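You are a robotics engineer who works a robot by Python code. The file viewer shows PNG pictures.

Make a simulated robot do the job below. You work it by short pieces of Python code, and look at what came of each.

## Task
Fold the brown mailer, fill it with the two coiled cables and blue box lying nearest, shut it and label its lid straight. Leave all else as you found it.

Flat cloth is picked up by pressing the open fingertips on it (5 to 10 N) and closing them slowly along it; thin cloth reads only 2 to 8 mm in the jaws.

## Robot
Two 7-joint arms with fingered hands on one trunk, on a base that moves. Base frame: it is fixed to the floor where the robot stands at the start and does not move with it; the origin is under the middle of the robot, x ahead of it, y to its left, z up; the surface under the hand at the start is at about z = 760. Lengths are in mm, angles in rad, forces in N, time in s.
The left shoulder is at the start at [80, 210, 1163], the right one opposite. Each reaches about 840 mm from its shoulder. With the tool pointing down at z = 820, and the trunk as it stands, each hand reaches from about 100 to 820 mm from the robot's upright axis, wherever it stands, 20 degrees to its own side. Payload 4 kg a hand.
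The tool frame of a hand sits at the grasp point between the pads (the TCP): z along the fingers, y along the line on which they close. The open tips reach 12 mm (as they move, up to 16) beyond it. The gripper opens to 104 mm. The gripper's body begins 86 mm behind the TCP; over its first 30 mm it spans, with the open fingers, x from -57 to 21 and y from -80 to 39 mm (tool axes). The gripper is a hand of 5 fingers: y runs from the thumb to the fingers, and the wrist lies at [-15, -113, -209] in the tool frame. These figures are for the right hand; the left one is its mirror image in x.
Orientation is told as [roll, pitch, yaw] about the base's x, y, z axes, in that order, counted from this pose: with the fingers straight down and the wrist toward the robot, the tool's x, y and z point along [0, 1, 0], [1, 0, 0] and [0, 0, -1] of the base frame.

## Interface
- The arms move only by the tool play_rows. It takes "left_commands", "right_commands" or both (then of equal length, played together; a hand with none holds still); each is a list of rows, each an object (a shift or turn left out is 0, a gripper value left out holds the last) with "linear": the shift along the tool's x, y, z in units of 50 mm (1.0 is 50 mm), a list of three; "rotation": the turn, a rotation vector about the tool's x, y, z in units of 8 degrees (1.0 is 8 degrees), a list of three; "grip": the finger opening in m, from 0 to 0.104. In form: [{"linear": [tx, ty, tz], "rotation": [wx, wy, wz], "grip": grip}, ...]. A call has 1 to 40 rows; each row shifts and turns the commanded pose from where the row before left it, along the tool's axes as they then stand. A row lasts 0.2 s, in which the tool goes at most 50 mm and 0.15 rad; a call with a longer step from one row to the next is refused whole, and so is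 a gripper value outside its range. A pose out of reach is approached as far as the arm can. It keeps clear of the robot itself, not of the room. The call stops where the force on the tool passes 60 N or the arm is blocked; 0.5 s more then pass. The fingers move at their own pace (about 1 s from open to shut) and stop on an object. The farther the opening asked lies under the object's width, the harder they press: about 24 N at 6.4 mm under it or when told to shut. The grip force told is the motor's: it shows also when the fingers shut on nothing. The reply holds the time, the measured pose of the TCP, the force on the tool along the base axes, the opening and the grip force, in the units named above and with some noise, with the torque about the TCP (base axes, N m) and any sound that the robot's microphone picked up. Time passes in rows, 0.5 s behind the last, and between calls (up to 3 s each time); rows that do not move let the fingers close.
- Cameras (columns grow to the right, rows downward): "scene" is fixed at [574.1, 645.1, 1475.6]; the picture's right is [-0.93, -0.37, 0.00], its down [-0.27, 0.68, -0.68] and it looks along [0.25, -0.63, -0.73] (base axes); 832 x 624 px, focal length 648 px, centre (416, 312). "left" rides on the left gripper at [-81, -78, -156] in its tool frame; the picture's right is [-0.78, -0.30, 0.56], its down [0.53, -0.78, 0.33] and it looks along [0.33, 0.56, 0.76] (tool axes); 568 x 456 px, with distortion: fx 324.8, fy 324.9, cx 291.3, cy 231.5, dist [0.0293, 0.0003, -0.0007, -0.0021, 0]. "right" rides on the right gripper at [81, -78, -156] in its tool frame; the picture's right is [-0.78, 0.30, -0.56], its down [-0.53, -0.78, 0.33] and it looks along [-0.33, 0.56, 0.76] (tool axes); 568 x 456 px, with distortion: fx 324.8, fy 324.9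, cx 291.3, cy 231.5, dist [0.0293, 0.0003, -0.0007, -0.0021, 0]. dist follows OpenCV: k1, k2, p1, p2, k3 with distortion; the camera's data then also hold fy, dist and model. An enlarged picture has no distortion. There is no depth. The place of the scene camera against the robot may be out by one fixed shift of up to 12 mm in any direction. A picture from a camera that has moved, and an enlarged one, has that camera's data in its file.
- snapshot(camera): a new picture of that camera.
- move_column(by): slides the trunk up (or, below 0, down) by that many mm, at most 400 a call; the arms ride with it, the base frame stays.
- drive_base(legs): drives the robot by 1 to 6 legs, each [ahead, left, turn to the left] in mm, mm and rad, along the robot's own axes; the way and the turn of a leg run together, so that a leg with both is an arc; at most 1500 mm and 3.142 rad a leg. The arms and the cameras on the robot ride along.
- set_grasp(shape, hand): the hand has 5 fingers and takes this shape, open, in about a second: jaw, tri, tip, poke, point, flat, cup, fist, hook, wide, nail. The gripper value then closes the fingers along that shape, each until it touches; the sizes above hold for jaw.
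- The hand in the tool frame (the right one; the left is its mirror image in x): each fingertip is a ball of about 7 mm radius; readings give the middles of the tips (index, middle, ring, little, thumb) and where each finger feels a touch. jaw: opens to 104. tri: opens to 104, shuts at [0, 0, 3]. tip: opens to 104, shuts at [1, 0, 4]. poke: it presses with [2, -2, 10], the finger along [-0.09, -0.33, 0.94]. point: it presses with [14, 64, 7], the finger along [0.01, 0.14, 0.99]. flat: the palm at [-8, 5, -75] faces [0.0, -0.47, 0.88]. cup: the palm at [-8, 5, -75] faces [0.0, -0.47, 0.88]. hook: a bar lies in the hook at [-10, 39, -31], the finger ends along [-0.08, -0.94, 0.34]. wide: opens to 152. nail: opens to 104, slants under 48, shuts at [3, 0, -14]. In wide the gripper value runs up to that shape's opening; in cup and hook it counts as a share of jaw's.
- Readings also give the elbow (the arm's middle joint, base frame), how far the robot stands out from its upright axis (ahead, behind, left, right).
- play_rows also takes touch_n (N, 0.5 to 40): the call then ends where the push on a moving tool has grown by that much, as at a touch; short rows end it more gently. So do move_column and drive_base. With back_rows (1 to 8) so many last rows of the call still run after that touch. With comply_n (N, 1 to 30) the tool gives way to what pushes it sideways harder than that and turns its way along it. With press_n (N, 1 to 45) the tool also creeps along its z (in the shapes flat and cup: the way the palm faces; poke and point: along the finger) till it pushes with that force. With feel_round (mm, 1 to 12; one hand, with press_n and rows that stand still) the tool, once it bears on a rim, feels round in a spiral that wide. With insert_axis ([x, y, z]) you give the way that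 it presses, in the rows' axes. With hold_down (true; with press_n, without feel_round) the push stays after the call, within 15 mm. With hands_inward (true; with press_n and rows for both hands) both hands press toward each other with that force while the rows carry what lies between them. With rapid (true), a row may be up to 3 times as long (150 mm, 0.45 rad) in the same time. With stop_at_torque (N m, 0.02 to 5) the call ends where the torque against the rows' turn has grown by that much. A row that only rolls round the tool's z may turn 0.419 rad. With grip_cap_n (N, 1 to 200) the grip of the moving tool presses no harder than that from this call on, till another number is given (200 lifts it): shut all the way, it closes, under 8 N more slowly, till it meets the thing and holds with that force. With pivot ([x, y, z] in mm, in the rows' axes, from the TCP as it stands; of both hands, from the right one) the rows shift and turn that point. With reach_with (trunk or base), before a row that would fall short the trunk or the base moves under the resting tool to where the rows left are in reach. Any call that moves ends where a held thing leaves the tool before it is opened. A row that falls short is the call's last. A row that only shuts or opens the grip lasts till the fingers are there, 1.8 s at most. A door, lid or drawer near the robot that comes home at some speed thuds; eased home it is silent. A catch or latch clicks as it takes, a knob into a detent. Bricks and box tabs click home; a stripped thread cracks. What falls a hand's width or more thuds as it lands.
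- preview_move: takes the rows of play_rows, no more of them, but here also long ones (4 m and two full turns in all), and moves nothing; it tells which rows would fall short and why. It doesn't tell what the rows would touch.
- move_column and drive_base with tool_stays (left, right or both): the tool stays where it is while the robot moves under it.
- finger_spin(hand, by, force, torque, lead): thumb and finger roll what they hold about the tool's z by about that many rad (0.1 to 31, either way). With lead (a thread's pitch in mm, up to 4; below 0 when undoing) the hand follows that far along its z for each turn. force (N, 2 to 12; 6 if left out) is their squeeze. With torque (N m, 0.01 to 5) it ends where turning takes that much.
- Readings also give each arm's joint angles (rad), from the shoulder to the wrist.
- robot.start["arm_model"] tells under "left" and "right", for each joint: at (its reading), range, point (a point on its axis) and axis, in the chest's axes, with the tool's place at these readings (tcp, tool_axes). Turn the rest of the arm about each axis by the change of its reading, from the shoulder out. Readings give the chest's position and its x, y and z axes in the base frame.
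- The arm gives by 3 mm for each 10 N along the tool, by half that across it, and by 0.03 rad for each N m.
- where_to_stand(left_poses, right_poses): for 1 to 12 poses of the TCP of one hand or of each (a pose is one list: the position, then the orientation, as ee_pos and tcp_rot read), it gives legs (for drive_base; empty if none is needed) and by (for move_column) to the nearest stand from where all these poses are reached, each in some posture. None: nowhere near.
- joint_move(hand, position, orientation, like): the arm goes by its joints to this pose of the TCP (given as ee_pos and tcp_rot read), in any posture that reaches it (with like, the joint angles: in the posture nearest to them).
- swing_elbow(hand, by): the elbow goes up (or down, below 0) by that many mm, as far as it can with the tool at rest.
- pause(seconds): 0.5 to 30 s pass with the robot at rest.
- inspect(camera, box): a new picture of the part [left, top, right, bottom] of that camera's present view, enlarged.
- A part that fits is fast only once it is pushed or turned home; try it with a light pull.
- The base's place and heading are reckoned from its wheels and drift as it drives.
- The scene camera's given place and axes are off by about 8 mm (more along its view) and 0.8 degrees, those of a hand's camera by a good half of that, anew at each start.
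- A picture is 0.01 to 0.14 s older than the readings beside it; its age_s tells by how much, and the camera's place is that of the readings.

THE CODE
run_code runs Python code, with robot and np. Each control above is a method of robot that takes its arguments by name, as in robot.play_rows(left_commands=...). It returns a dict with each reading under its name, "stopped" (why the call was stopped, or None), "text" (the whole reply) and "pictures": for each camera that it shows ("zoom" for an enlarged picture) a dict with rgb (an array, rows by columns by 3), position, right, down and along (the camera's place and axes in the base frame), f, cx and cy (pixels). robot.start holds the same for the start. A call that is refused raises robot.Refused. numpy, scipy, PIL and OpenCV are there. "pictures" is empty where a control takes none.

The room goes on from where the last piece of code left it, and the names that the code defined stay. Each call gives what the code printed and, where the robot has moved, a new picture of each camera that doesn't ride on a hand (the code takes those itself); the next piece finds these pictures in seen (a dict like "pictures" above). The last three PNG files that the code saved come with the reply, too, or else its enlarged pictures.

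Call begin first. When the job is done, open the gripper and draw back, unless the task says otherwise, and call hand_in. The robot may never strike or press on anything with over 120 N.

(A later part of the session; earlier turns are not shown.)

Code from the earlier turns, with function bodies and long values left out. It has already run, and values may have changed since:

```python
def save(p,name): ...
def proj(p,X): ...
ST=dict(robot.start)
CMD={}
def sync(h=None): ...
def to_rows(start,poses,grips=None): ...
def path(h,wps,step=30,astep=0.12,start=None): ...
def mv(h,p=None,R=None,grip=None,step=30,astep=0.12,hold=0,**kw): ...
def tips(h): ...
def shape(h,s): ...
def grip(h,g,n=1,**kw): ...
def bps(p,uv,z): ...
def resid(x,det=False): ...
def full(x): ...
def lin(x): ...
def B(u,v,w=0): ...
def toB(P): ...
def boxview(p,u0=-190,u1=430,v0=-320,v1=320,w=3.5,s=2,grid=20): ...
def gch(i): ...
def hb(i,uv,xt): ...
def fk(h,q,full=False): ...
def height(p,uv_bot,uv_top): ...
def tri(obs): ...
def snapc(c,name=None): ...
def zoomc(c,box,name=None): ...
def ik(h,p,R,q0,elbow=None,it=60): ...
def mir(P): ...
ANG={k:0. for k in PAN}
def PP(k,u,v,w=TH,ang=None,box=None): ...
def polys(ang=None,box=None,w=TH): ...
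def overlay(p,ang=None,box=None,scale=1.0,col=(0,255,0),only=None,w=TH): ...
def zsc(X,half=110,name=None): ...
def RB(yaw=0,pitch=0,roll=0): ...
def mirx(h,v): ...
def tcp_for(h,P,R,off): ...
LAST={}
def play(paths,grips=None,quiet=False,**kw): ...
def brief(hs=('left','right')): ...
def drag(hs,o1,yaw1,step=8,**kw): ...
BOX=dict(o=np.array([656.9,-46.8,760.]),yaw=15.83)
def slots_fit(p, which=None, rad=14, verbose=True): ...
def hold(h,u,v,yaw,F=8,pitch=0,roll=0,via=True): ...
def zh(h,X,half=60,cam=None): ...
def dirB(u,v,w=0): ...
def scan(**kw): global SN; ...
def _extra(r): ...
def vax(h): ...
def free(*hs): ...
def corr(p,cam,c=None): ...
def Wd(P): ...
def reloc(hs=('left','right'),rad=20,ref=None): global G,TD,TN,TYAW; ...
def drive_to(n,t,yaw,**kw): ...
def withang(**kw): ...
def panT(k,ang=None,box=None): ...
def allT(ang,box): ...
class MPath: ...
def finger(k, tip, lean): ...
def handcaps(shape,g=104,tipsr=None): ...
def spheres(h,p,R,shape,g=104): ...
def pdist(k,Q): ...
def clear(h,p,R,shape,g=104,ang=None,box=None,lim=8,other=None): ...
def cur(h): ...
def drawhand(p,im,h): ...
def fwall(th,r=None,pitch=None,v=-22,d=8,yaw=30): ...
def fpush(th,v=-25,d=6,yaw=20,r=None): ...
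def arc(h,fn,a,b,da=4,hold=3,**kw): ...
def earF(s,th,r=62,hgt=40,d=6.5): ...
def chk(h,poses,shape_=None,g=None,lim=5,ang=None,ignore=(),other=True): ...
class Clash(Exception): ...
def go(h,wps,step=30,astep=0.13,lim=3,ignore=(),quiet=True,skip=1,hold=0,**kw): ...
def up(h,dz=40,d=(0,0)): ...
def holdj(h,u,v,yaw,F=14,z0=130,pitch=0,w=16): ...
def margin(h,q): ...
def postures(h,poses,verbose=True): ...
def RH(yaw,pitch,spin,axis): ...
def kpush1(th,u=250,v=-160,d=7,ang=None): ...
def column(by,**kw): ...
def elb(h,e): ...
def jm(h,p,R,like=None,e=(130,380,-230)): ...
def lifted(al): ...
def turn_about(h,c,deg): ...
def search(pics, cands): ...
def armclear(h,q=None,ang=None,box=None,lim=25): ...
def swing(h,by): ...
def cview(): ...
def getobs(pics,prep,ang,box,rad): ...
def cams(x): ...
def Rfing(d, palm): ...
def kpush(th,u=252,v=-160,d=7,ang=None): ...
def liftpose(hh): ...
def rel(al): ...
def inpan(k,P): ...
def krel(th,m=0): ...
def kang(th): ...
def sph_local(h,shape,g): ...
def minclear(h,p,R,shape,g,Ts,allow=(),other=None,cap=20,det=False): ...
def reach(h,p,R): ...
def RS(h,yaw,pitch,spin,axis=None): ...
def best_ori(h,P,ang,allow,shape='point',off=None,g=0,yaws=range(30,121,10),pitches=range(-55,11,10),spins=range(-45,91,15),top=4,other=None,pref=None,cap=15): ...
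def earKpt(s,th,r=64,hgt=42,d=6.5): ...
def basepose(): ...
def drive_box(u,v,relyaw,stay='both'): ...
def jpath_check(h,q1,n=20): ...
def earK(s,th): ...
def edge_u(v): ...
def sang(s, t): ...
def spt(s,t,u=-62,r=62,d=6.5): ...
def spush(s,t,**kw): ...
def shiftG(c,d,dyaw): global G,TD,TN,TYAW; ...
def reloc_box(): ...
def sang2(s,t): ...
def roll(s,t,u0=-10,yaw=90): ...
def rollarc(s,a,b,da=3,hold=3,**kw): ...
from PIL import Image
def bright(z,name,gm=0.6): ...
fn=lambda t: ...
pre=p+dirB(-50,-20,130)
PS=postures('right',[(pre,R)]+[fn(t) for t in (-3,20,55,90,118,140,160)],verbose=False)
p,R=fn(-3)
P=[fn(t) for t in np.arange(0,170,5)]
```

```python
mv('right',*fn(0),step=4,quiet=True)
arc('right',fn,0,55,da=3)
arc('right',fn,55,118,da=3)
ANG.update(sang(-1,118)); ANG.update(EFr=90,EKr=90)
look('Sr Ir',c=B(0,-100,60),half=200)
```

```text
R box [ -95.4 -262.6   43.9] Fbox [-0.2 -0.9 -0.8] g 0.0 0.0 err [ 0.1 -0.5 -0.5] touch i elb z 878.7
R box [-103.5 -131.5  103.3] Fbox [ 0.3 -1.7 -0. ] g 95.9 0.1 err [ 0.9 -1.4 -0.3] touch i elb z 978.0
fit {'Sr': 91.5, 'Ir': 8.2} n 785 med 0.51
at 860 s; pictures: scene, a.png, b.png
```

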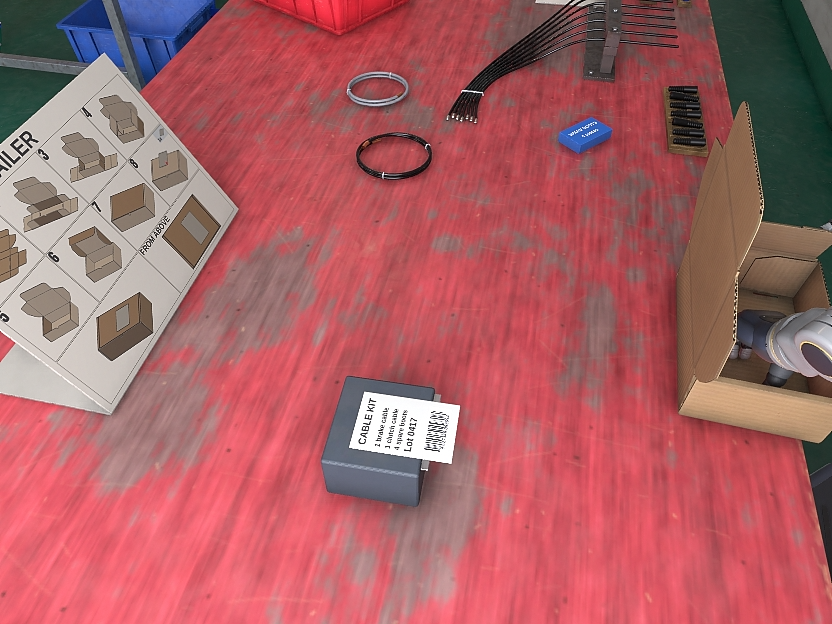

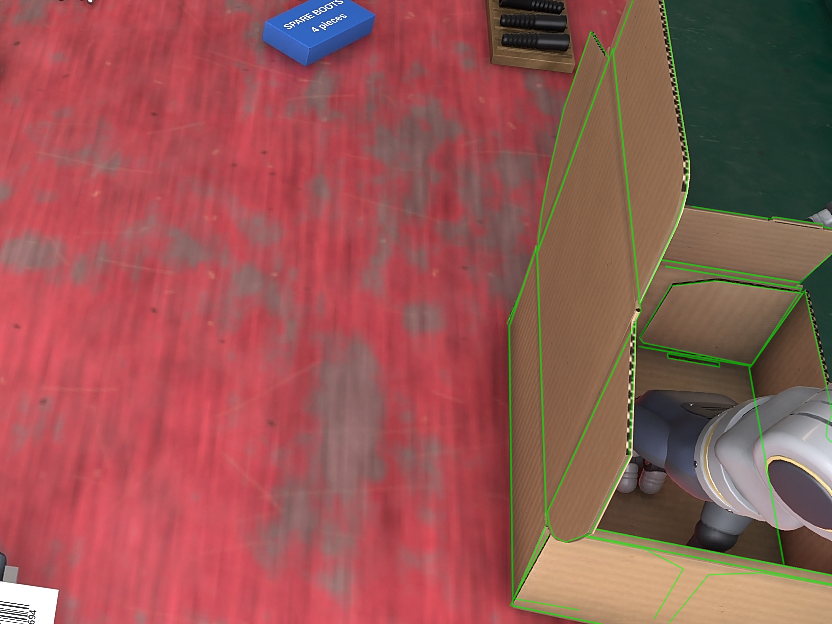

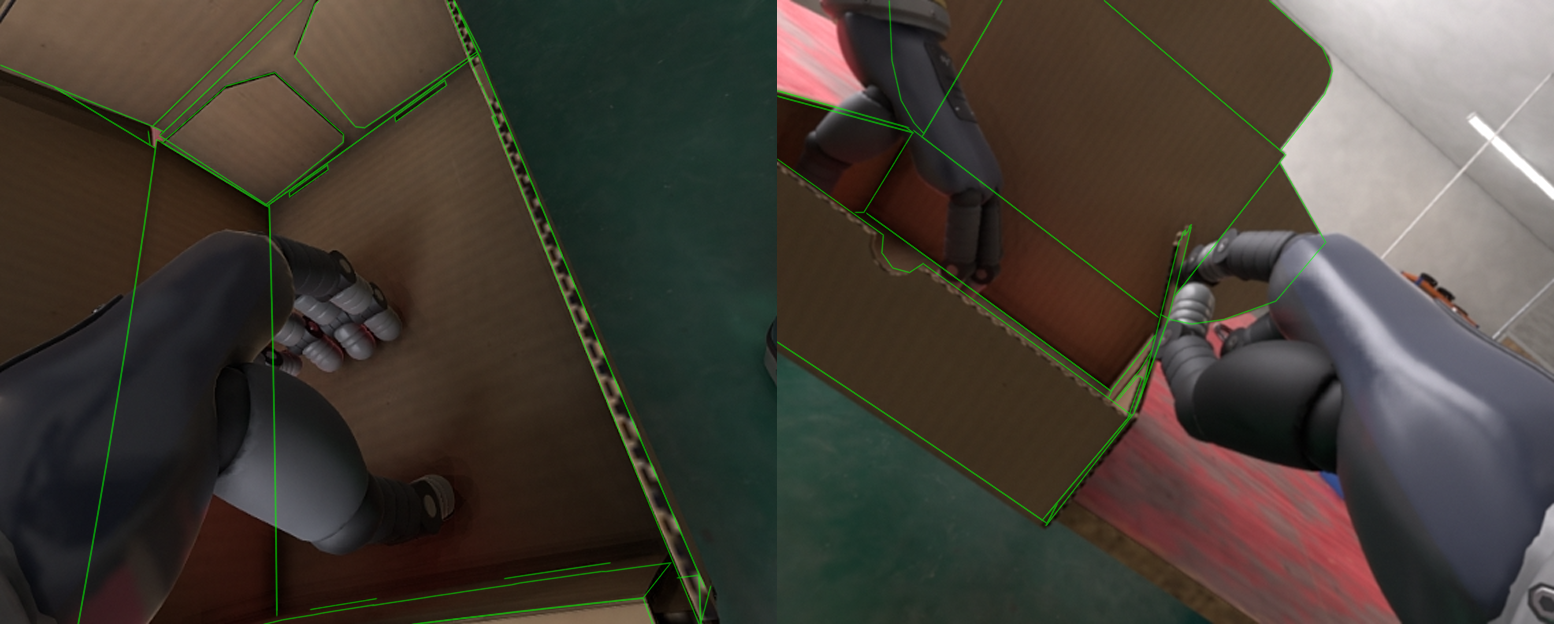

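```python
arc('right',fn,118,160,da=3)
print(ST['right_joint angles'])
arc('right',fn,160,80,da=4)
ANG.update(Sr=67,Pr=20,Ir=14)
up('right',0,(-45,-15))
look('x y yaw Sr Pr Ir',c=B(0,-100,60),half=200,rads=(15,8,4,3))
p,R,g,a,pit=roll(-1,92)
pre=p+dirB(-20,-70,60)
go('right',[(B(-160,-320,150),None)])
for o in postures('right',[(pre,R)]+[roll(-1,t)[:2] for t in [92,160,240,270]],verbose=False)[:6]:
    print(round(o[0],2),o[1],o[3],jpath_check('right',o[1]))
```

```text
R box [-112.2  -98.7   85.5] Fbox [ 0.6 -1.3  1.5] g 95.9 0.1 err [-0.8 -1.   0.7] touch i elb z 1007.3
[1.326, -1.035, -0.651, 2.311, 0.6, -1.145, -1.553]
R box [ -97.7 -217.2   82.8] Fbox [-0.  -0.2 -0.6] g 0.1 0.1 err [ 0.5 -0.9 -1.1] touch - elb z 906.7
fit {'x': 372.8, 'y': -62.6, 'yaw': 7.6, 'Sr': 68.5, 'Pr': -30.0, 'Ir': 58.0} n 822 med 0.9
0.27 [ 1.06  1.42 -1.94  0.83 -0.14  1.73  1.15] [ 207. -478.  -38.] ({}, np.float64(142.60798208557662), array([-160., -483.,  143.]), array([ 165., -246.,  282.]))
0.17 [ 1.08  1.17 -1.38  0.83 -0.66  1.83  1.38] [ 190. -462. -120.] ({}, np.float64(116.77817340280853), array([-160., -583.,  117.]), array([ 125., -269.,  327.]))
0.16 [ 1.08  1.16 -1.35  0.83  2.46 -1.84 -1.75] [ 190. -460. -123.] ({}, np.float64(150.51668460573887), array([-160., -320.,  151.]), array([ -30., -235.,  183.]))
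0.08 [ 1.04  1.06 -1.1   0.83 -0.89  1.91  1.47] [ 193. -441. -153.] ({}, np.float64(104.52562586302781), array([-160., -619.,  105.]), array([ 107., -274.,  336.]))
0.08 [ 1.04  1.06 -1.09  0.83  2.24 -1.91 -1.67] [ 193. -440. -155.] ({}, np.float64(150.51668460573887), array([-160., -320.,  151.]), array([ -30., -256.,  166.]))
0.03 [ 1.08  1.34 -1.76  0.83  2.83 -1.75 -1.91] [ 198. -478.  -65.] ({}, np.float64(150.51668460573887), array([-160., -320.,  151.]), array([ -30., -197.,  208.]))
at 871 s; pictures: scene, a.png, b.png
```

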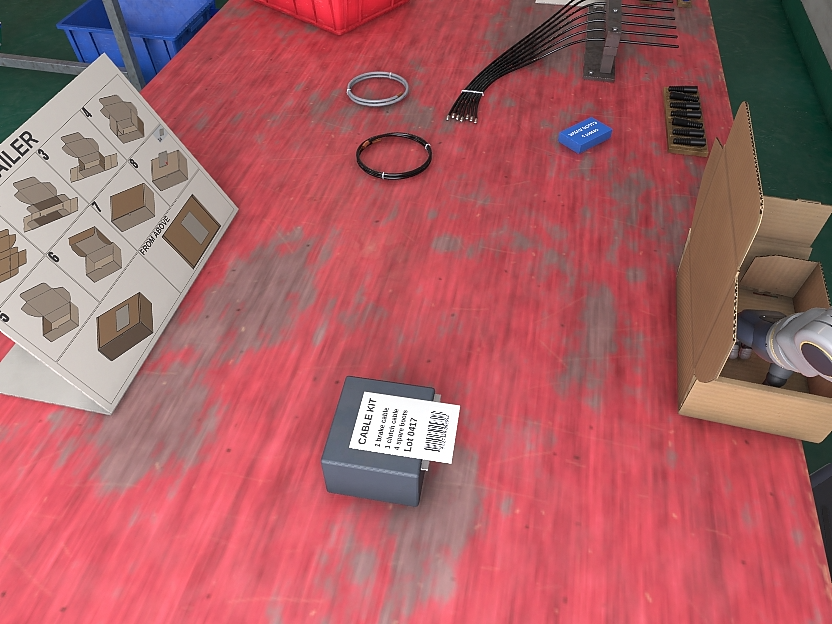

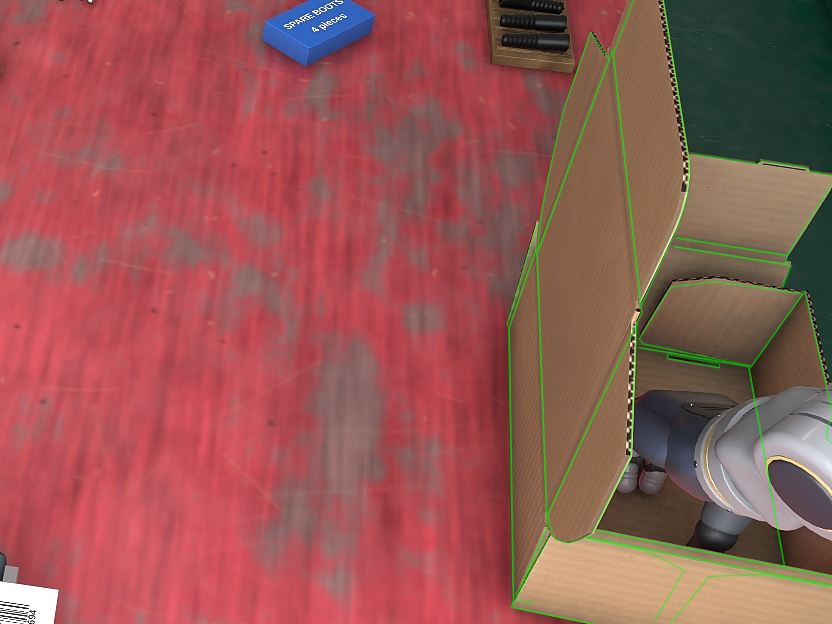

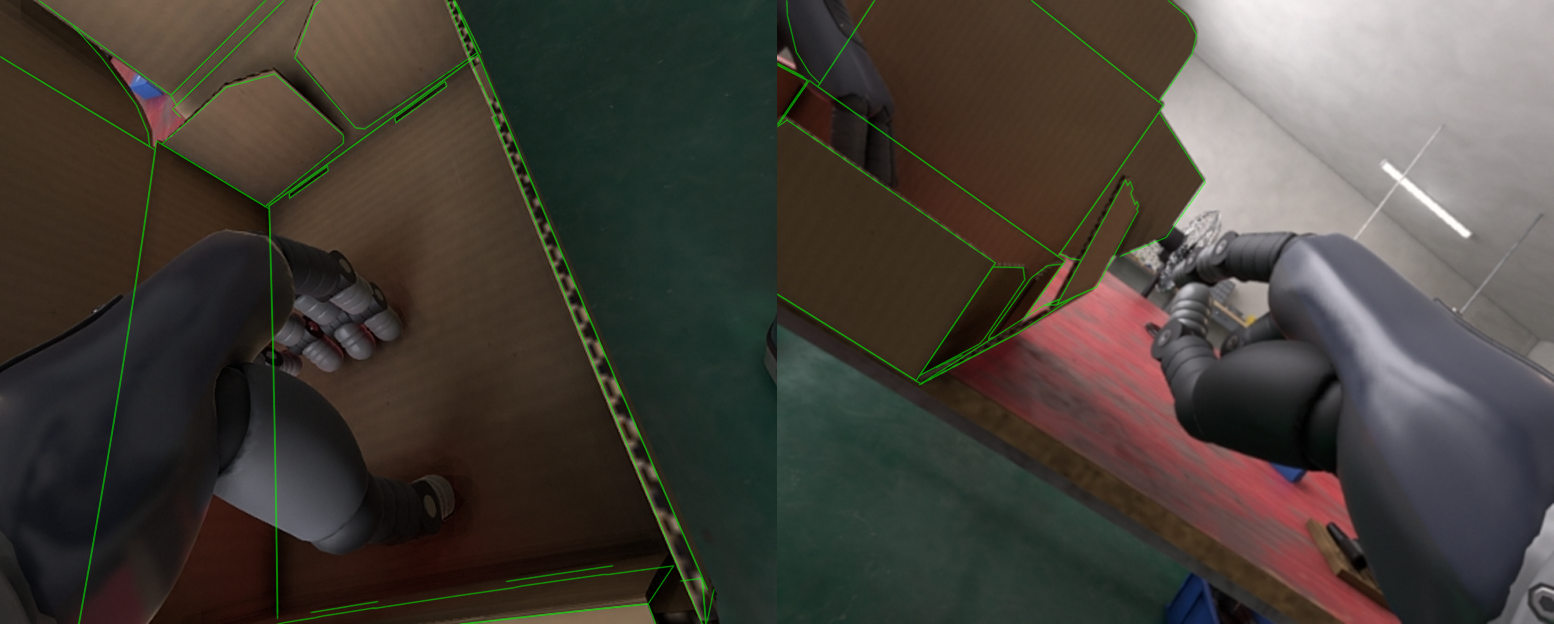

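```python
ANG.update(Sr=67,Pr=15,Ir=15)
jm('right',pre,R,like=[1.08,1.16,-1.35,0.83,2.46,-1.84,-1.75])
shape('right','jaw'); grip('right',104,quiet=True,grip_cap_n=200)
p,R,g,a,pit=roll(-1,88)
go('right',[(p+dirB(0,-15,0),R),(p,R)],ignore=('D-Ir',))
P=[roll(-1,t)[:2] for t in np.arange(90,271,6)]
print(robot.preview_move(right_commands=to_rows(CMD['right'],P))['text'][:200])
rollarc(-1,88,140)
rollarc(-1,140,176)
ANG.update(sang2(-1,176))
look('Sr Ir',c=B(0,-100,60),half=180,rads=(12,6,3))
```

```text
R box [ -29.6 -286.5  157.6] Fbox [0.  0.1 0. ] g 0.1 0.0 err [0.3 1.1 0.4] touch - elb z 1008.5
  q [1.073, 1.108, -1.237, 0.85, 2.363, -1.862, -1.71]
every row is in reach
right fingertips at the last pose, as now bent (base frame): [[366.0, -131.0, 798.0], [383.0, -128.0, 797.0], [398.0, -126.0, 801.0], [415.0, -127.0, 820.0], [387.0, -247.0, 790.
R box [ -10.4 -136.5   97.1] Fbox [ 0.4 -0.8  0.9] g 96.1 0.2 err [-0.4  0.6  0.4] touch m elb z 964.9
R box [  -8.7 -107.7   81.5] Fbox [ 0.1 -0.3  1.9] g 71.1 0.0 err [1.4 0.  0.5] touch m elb z 976.1
fit {'Sr': 90.0, 'Ir': 43.3} n 782 med 0.5
at 885 s; pictures: scene, a.png, b.png
```

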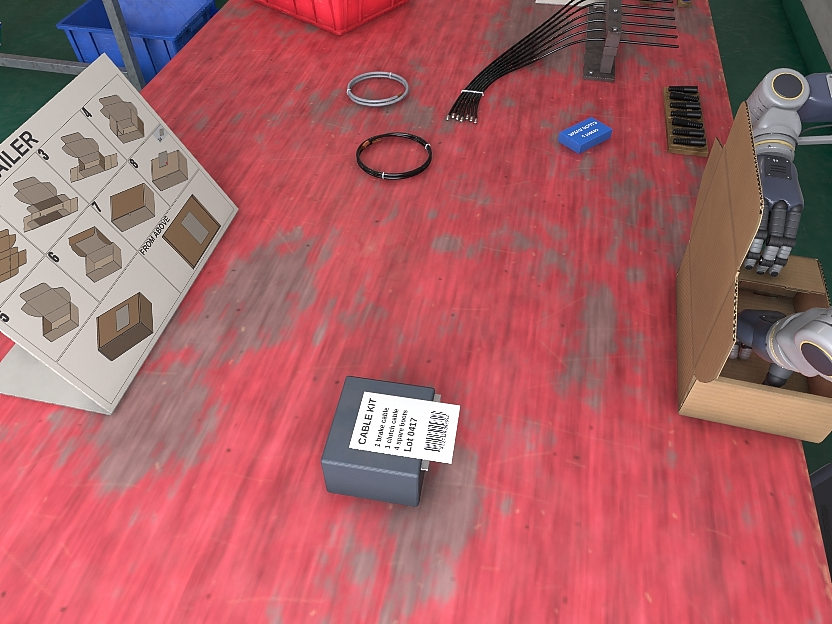

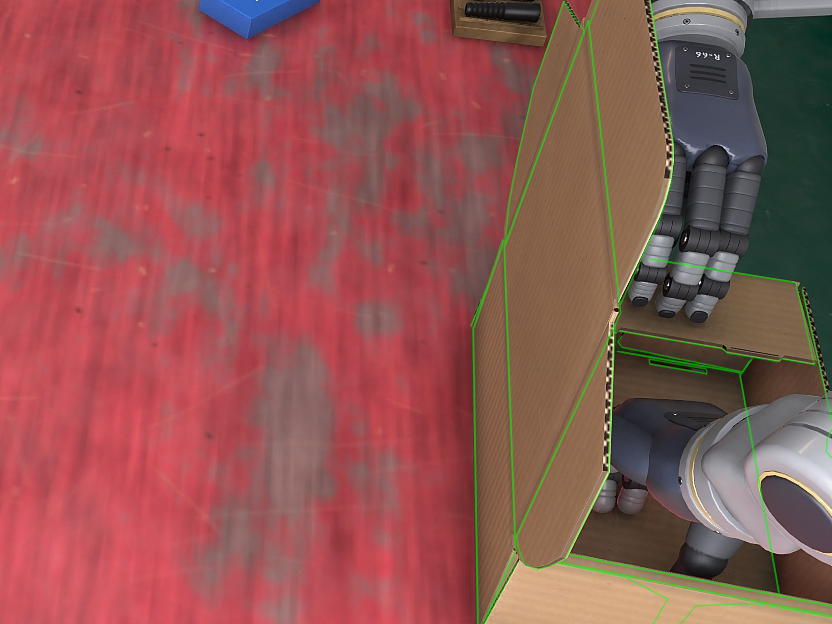

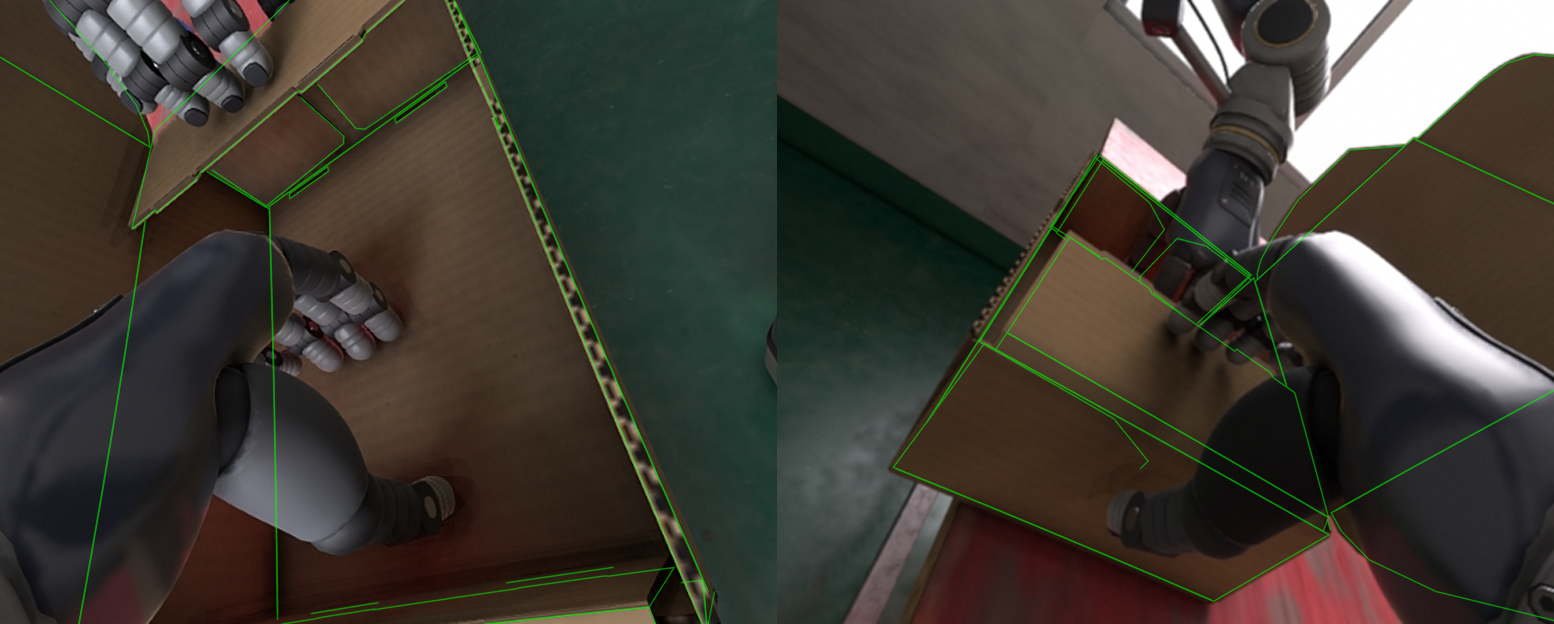

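```python
rollarc(-1,176,205)
rollarc(-1,205,235)
rollarc(-1,235,256)
R=RB(90,0)
mv('right',B(-10,-119,40),None,grip=29,hold=3)
mv('right',B(-10,-117,24),R,grip=32,step=3,hold=3)
print([toB(t).round(0) for t in tips('right')])
z=zh('left',B(0,-105,5),half=120); bright(z,'a.png')
```

```text
R box [  -9.9 -103.6   62.8] Fbox [-1.  -1.2  3. ] g 52.4 0.8 err [-0.1  1.   0.7] touch imt elb z 997.5
R box [  -8.8 -110.2   47.2] Fbox [ 0.1 -1.4  3.8] g 37.8 0.7 err [1.  1.6 0.8] touch imt elb z 1019.3
R box [  -9.5 -118.7   43.1] Fbox [ 0.7 -3.2  8. ] g 23.9 7.3 err [0.4 0.8 3.9] touch imrt elb z 1024.7
R box [  -9.1 -118.6   40.2] Fbox [-0.1  1.   0.7] g 28.4 0.0 err [0.8 0.5 0.2] touch im elb z 1022.5
R box [  -9.2 -116.2   23.7] Fbox [-0.3  1.3  1.3] g 31.3 0.2 err [ 0.7  0.9 -0.3] touch im elb z 1023.5
[array([-15., -94.,  19.]), array([  2., -93.,  20.]), array([ 18., -93.,  24.]), array([ 33., -91.,  35.]), array([  -9., -140.,   21.])]
at 899 s; pictures: scene, a.png
```

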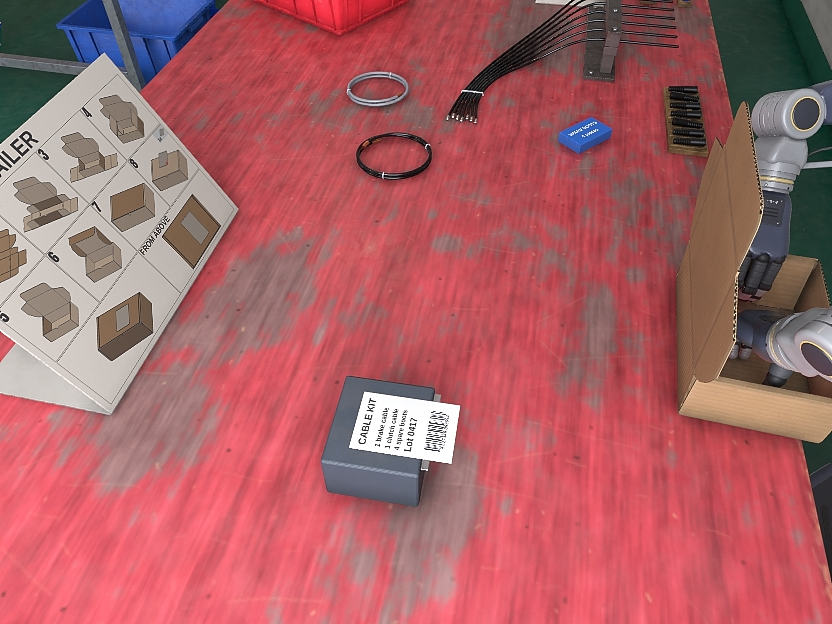

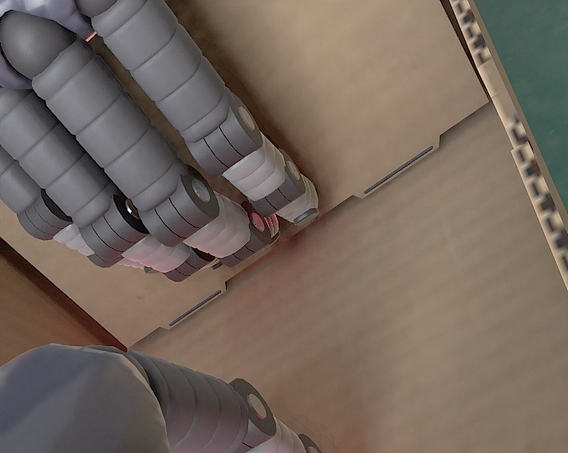

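```python
r=play({'right':path('right',[(B(-10,-121,23),R)],1)+[(B(-10,-121,23),R)]*4},{'right':[0]})
print([toB(t).round(0) for t in tips('right')])
z=zh('left',B(0,-115,5),half=110); bright(z,'a.png')
```

```text
R box [ -10.6 -120.2   22. ] Fbox [1.6 1.8 0.2] g 21.7 23.9 err [-0.7  0.8 -1. ] touch imrt elb z 1023.6
[array([ -17., -102.,   19.]), array([   0., -102.,   19.]), array([  15., -102.,   22.]), array([  31., -104.,   34.]), array([ -10., -134.,   21.])]
at 901 s; pictures: scene, a.png
```

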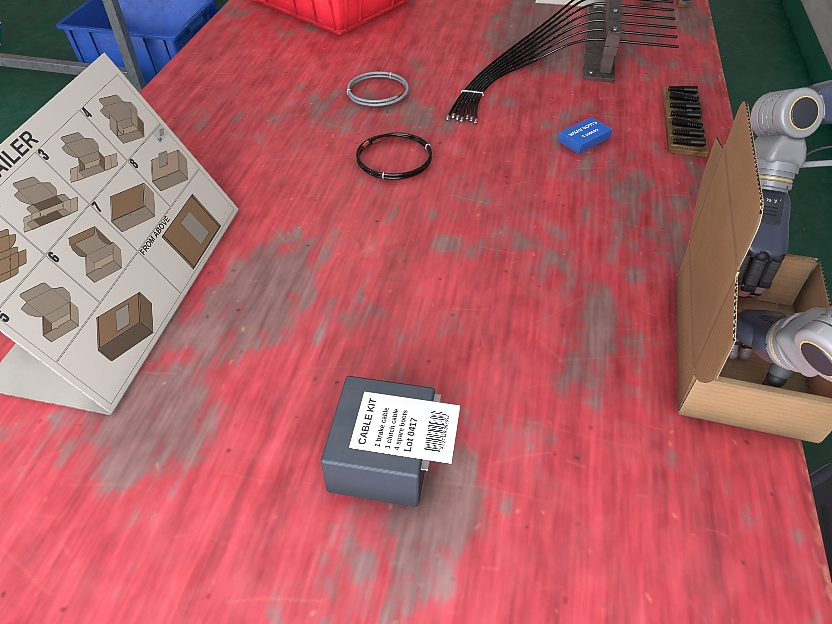

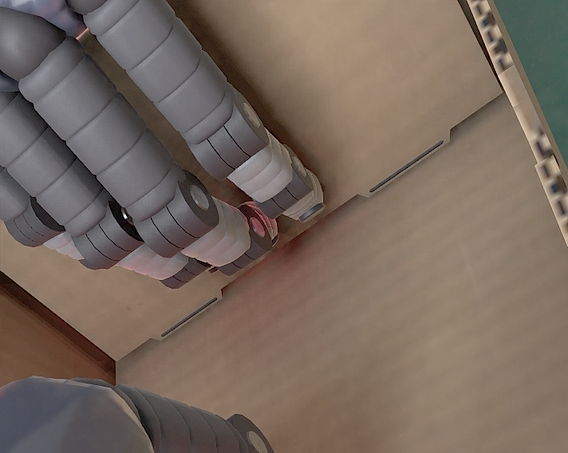

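```python
ANG.update(Sr=90,Pr=85,Ir=78)
print(clear('right',B(-10,-118,17),R,'jaw',20,lim=6))
mv('right',B(-10,-117,23),R,grip=33,hold=3,quiet=True)
mv('right',B(-10,-117,17.5),R,grip=33,step=2,hold=3)
r=play({'right':path('right',[(B(-10,-123,17.5),R)],1.5)+[(B(-10,-123,17.5),R)]*4},{'right':[0]})
print([toB(t).round(0) for t in tips('right')]); brief(['left'])
z=zh('left',B(0,-115,5),half=110); bright(z,'a.png')
```

```text
{'rD-Ir': -9, 'iD-Ir': -9, 'mD-Ir': -9, 'lD-Ir': -6, 'tD-Sr': -3, 'iM-Ir': -1, 'mM-Ir': -1, 'tD-EFr': 0, 'rM-Ir': 0, 'mD-floor': 2, 'iD-floor': 2, 'tP-Sr': 2, 'tB-Sr': 3, 'tB-Pr': 3, 'lM-Ir': 3, 'tD-floor': 5, 'tP-EFr': 5, 'mD-table': 6, 'iD-table': 6, 'tD-table': 6}
R box [  -9.4 -116.7   17.7] Fbox [0.1 0.  0.3] g 31.6 0.0 err [0.5 0.4 0.2] touch - elb z 1018.8
  extra: {'heard': 'click, click'}
R box [  -9.  -123.6   15.6] Fbox [ 0.3 -0.8  0. ] g 10.2 24.1 err [ 1.  -0.5 -1.9] touch imrlt elb z 1014.3
[array([ -16., -115.,   13.]), array([   3., -114.,   13.]), array([  19., -113.,   17.]), array([  33., -113.,   29.]), array([ -10., -132.,   15.])]
L box [-4.4 52.7 14. ] Fbox [-0.7  0.6 14. ] g 62.5 0.4 err [ 0.6  0.2 -0.6] touch imt elb z 1048.4
at 906 s; pictures: scene, a.png
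```

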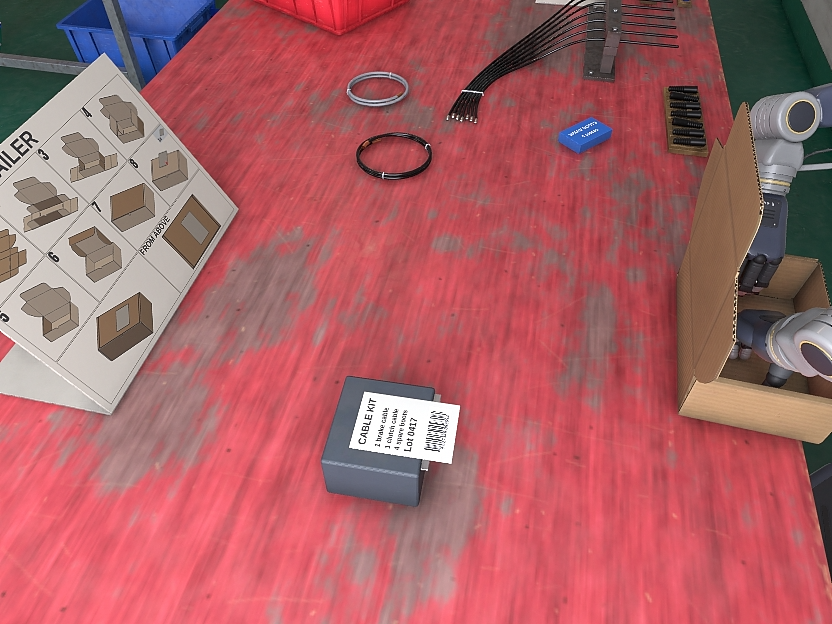

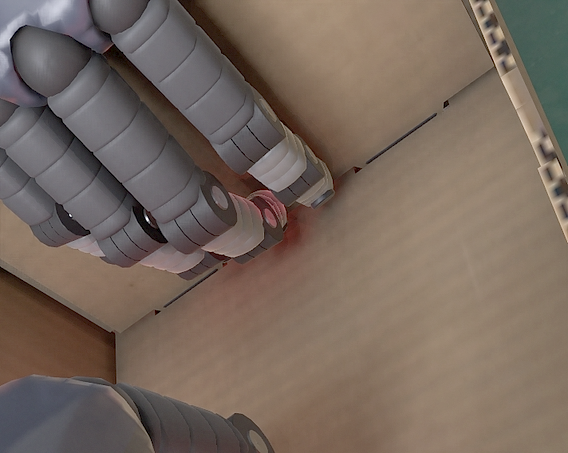

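```python
ANG.update(Sr=90,Pr=90,Ir=90,Sl=90,Pl=90,Il=90)
sync('left'); mv('left',CMD['left'][0]+dirB(0,0,20),step=10,quiet=True); free('left')
go('left',[(B(-10,60,125),None),(B(-10,124,125),RB(-90,0))])
grip('left',36,quiet=True)
go('left',[(B(-10,124,40),None)],hold=1)
grip('left',0,n=2,grip_cap_n=12)
sync()
d=dirB(85,0,1)
P={h:path(h,[(CMD[h][0]+d,None)],step=8) for h in ('left','right')}
n=max(len(v) for v in P.values())
play({h:P[h]+[P[h][-1]]*2 for h in P})
BOX['o']=BOX['o']+dirB(85,0,0)
look('x y yaw')
```

```text
STOP: stopped in row 2 (left hand): the held thing left the tool; the commanded pose is now the measured one
L box [-12.5 122.4  41.4] Fbox [-0.1 -0.5  0.4] g 3.6 12.2 err [-2.3 -1.9  1.4] touch imrlt elb z 1049.5
L box [ 72.6 122.2  41.8] Fbox [-0.4 -1.1  0.1] g 3.2 11.7 err [ 0.1 -0.2 -0.6] touch imrlt elb z 1052.4
R box [  74.8 -122.4   18.6] Fbox [ 0.4  1.1 -0.7] g 6.9 24.1 err [-0.9 -1.3 -0.2] touch imrlt elb z 1030.0
fit {'x': 461.1, 'y': -49.8, 'yaw': 5.1} n 784 med 0.92
at 918 s; pictures: scene, a.png, b.png
```

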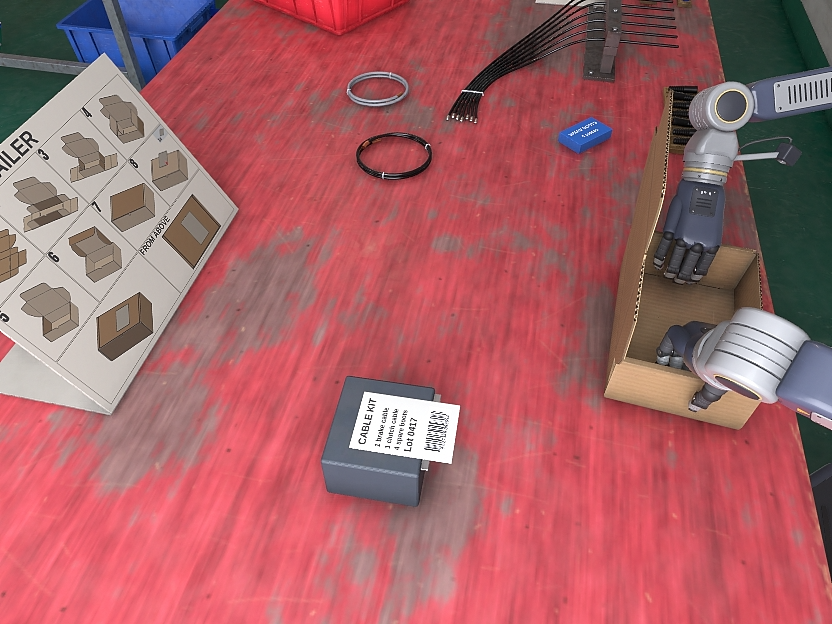

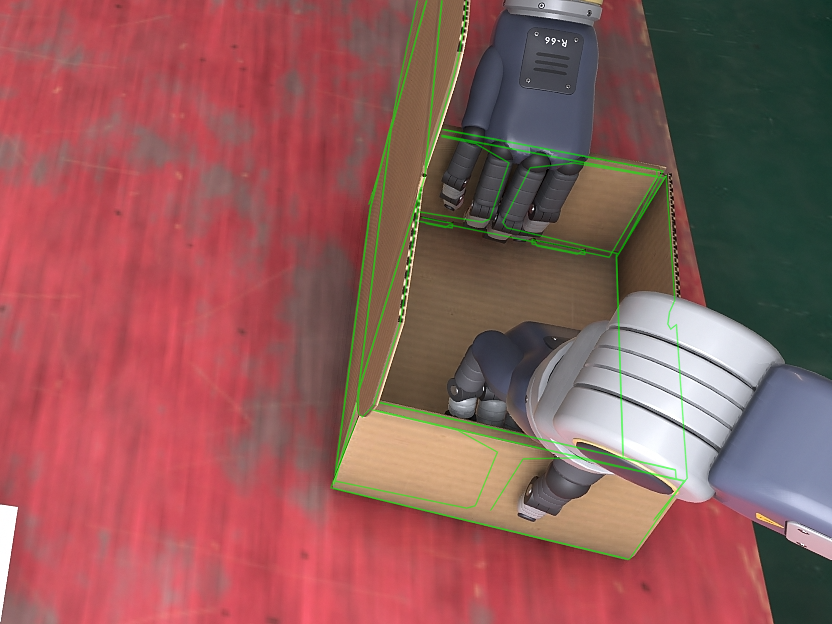

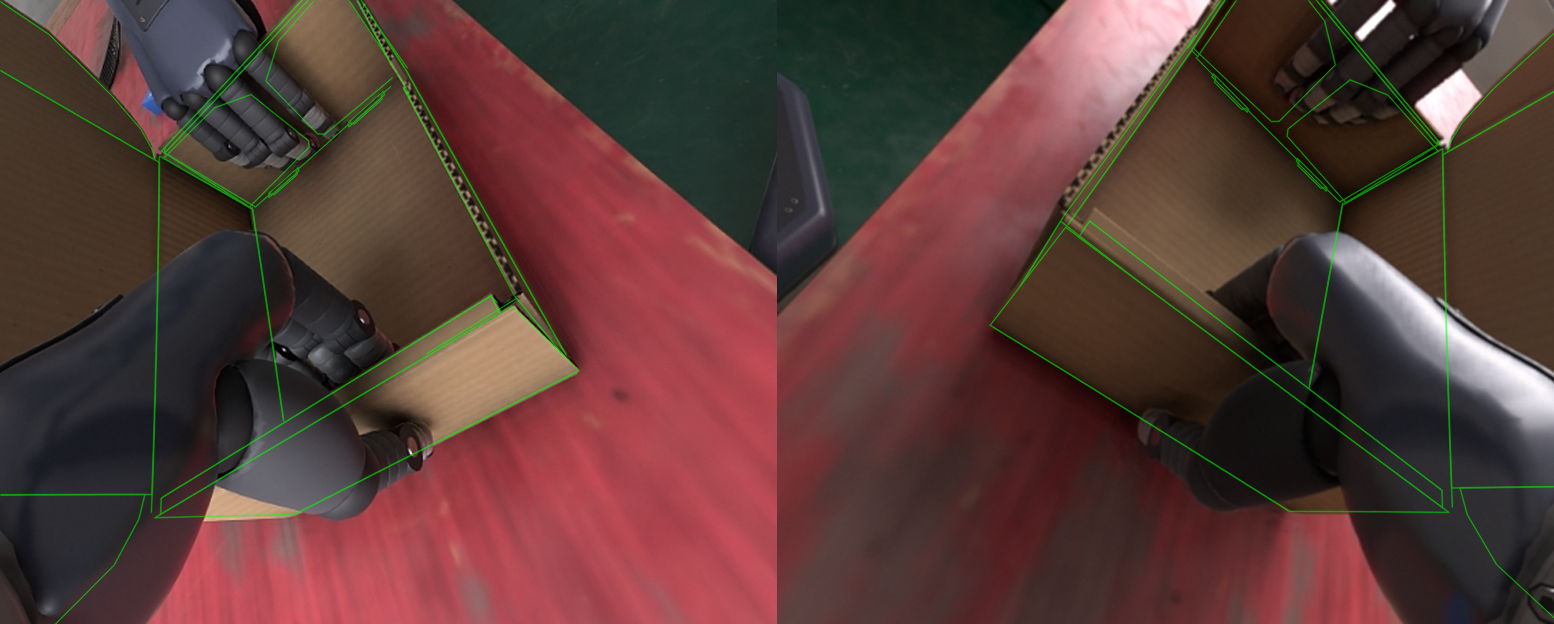

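```python
sync()
play({h:[CMD[h]]*4 for h in ('left','right')},{'left':[34],'right':[34]},grip_cap_n=200)
P={h:path(h,[(CMD[h][0]*[1,1,0]+[0,0,760+125],None)],step=15) for h in ('left','right')}
play(P)
P={h:path(h,[(B(-70,s*170,150),RB(-s*80,0))],step=20) for h,s in (('left',1),('right',-1))}
play(P)
look('x y yaw F K lid Sl Sr T Dl Dr')
z1=zh('left',B(0,-120,5),half=80); z2=zh('right',B(0,120,5),half=80)
im=np.hstack([z1['rgb'],z2['rgb']]); bright({'rgb':im},'c.png')
```

```text
L box [-21.5 120.8  41.9] Fbox [-0.2 -0.9 -0.2] g 34.6 0.1 err [0.2 0.5 0.1] touch - elb z 1052.2
R box [  -8.9 -124.2   18.9] Fbox [ 0.1  0.4 -0. ] g 32.2 0.1 err [ 0.2 -0.2  0.3] touch - elb z 1030.0
L box [-21.6 121.1 124.9] Fbox [ 0.5 -0.2  0.2] g 34.6 0.1 err [ 0.1  0.8 -0.1] touch - elb z 1095.8
R box [  -9.5 -125.   124.9] Fbox [-0.6  0.3 -0.1] g 32.2 0.1 err [-0.3 -1.  -0.1] touch - elb z 1081.3
L box [-69.7 170.1 150. ] Fbox [0.1 0.8 0.3] g 34.6 0.0 err [0.3 0.1 0. ] touch - elb z 1103.4
R box [ -70.8 -169.8  149.5] Fbox [ 0.   0.1 -0.4] g 32.1 0.2 err [-0.8  0.2 -0.5] touch - elb z 1083.0
fit {'x': 461.8, 'y': -49.3, 'yaw': 5.0, 'F': 85.8, 'K': 86.3, 'lid': 1.7, 'Sl': 91.5, 'Sr': 88.2, 'T': -0.5, 'Dl': 1.9, 'Dr': 1.1} n 1105 med 0.55
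at 924 s; pictures: scene, a.png, b.png, c.png
```

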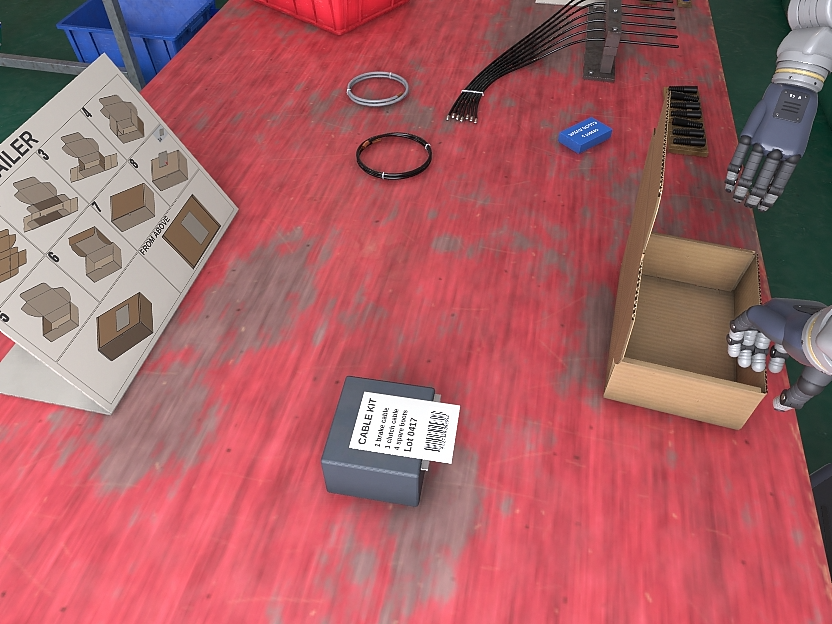

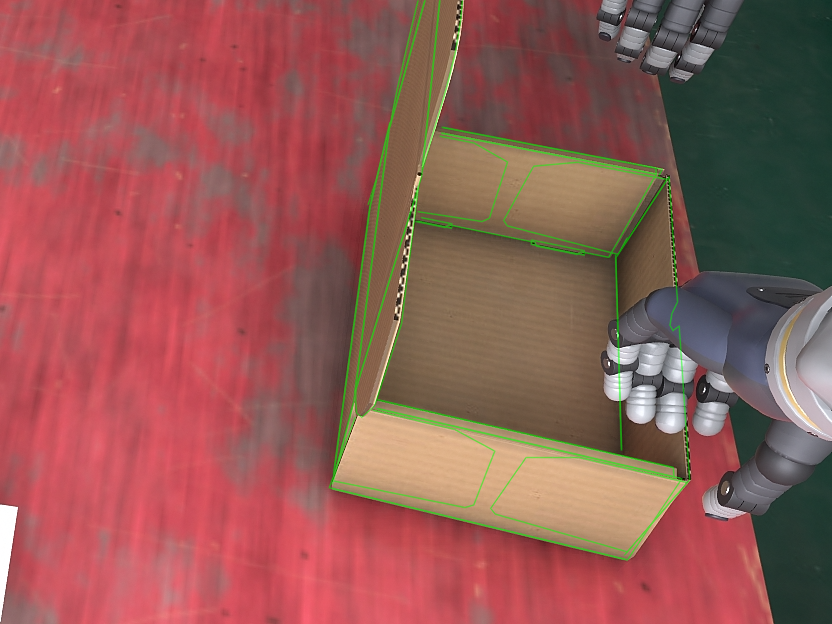

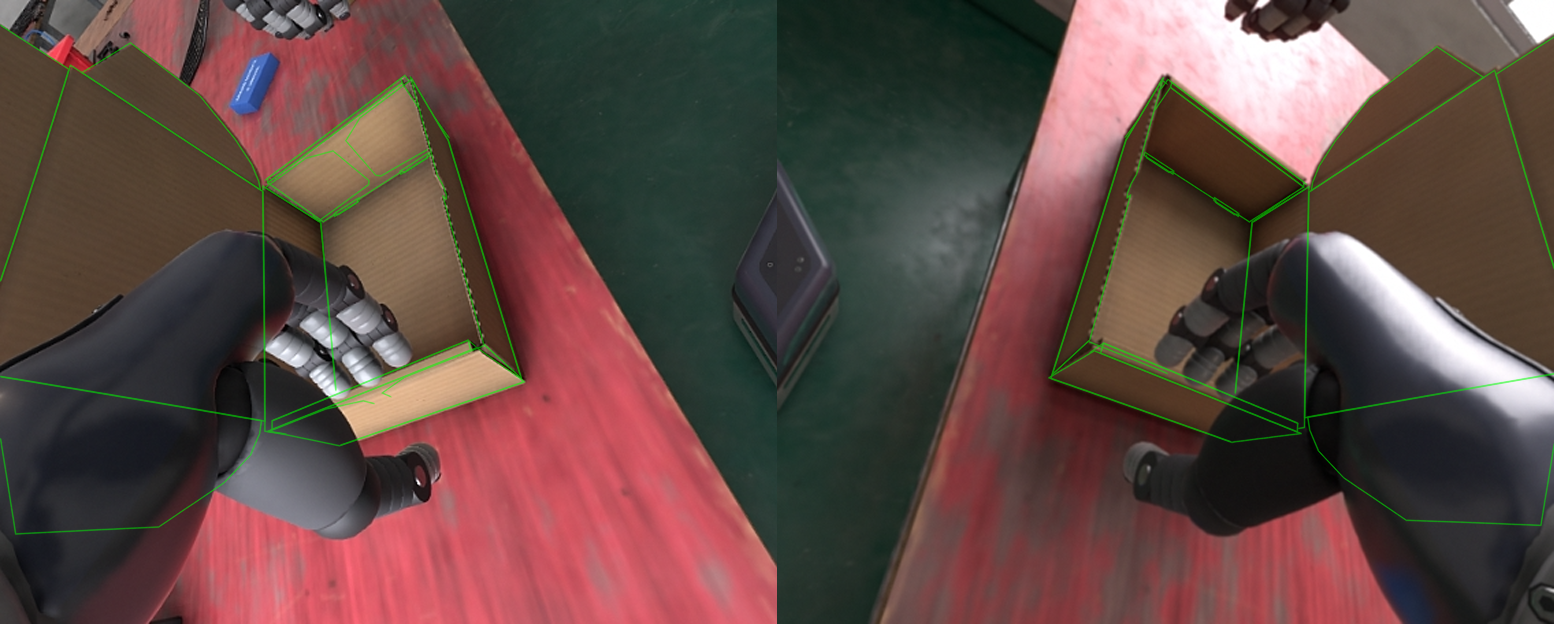

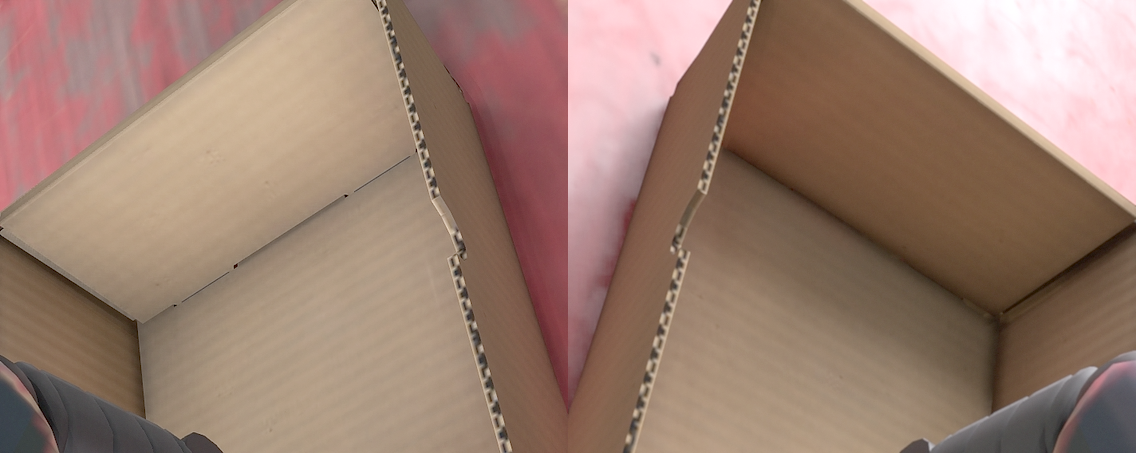

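```python
import cv2
def marks(z,pts,col=(0,255,0),r=2):
    im=z['rgb'].astype(float); im=np.clip((im/255)**0.6*255*1.1,0,255).astype(np.uint8).copy()
    for X in pts:
        u,v=proj(z,X); cv2.circle(im,(int(round(u)),int(round(v))),r,col,-1)
    return im
out=[]
for h,s in (('right',1),('left',-1)):
    row=[]
    for u in (-45,45):
        z=zh(h,B(u,s*119,3),half=35)
        row.append(marks(z,[B(u+du,s*v,3.2) for du in (-25,25) for v in (119,114,109)]))
    out.append(np.hstack(row))
Image.fromarray(np.vstack(out)).save('a.png')
```

```text
at 924 s; pictures: a.png
```

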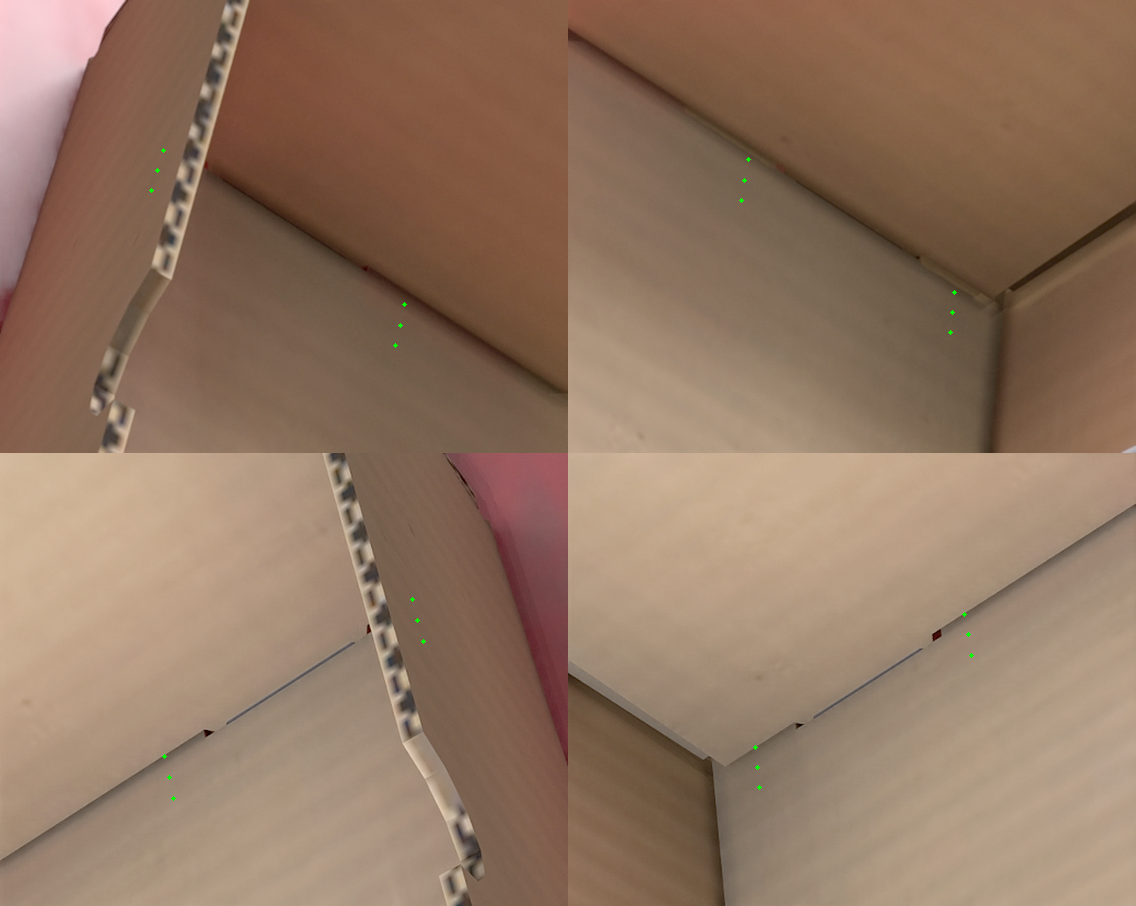

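```python
out=[]
for h,s in (('right',1),('left',-1)):
    row=[]
    for cam,u in ((h,-80),('left' if h=='right' else 'right',-80)):
        z=zh(cam,B(u,s*124,78),half=30)
        row.append(marks(z,[B(-80,s*v,w) for v,w in ((129,81.7),(119.4,81.7))]))
    out.append(np.hstack(row))
Image.fromarray(np.vstack(out)).save('a.png')
z=zsc(B(0,-124,40),half=60); bright(z,'b.png',0.8)
```

```text
at 924 s; pictures: a.png, b.png
```

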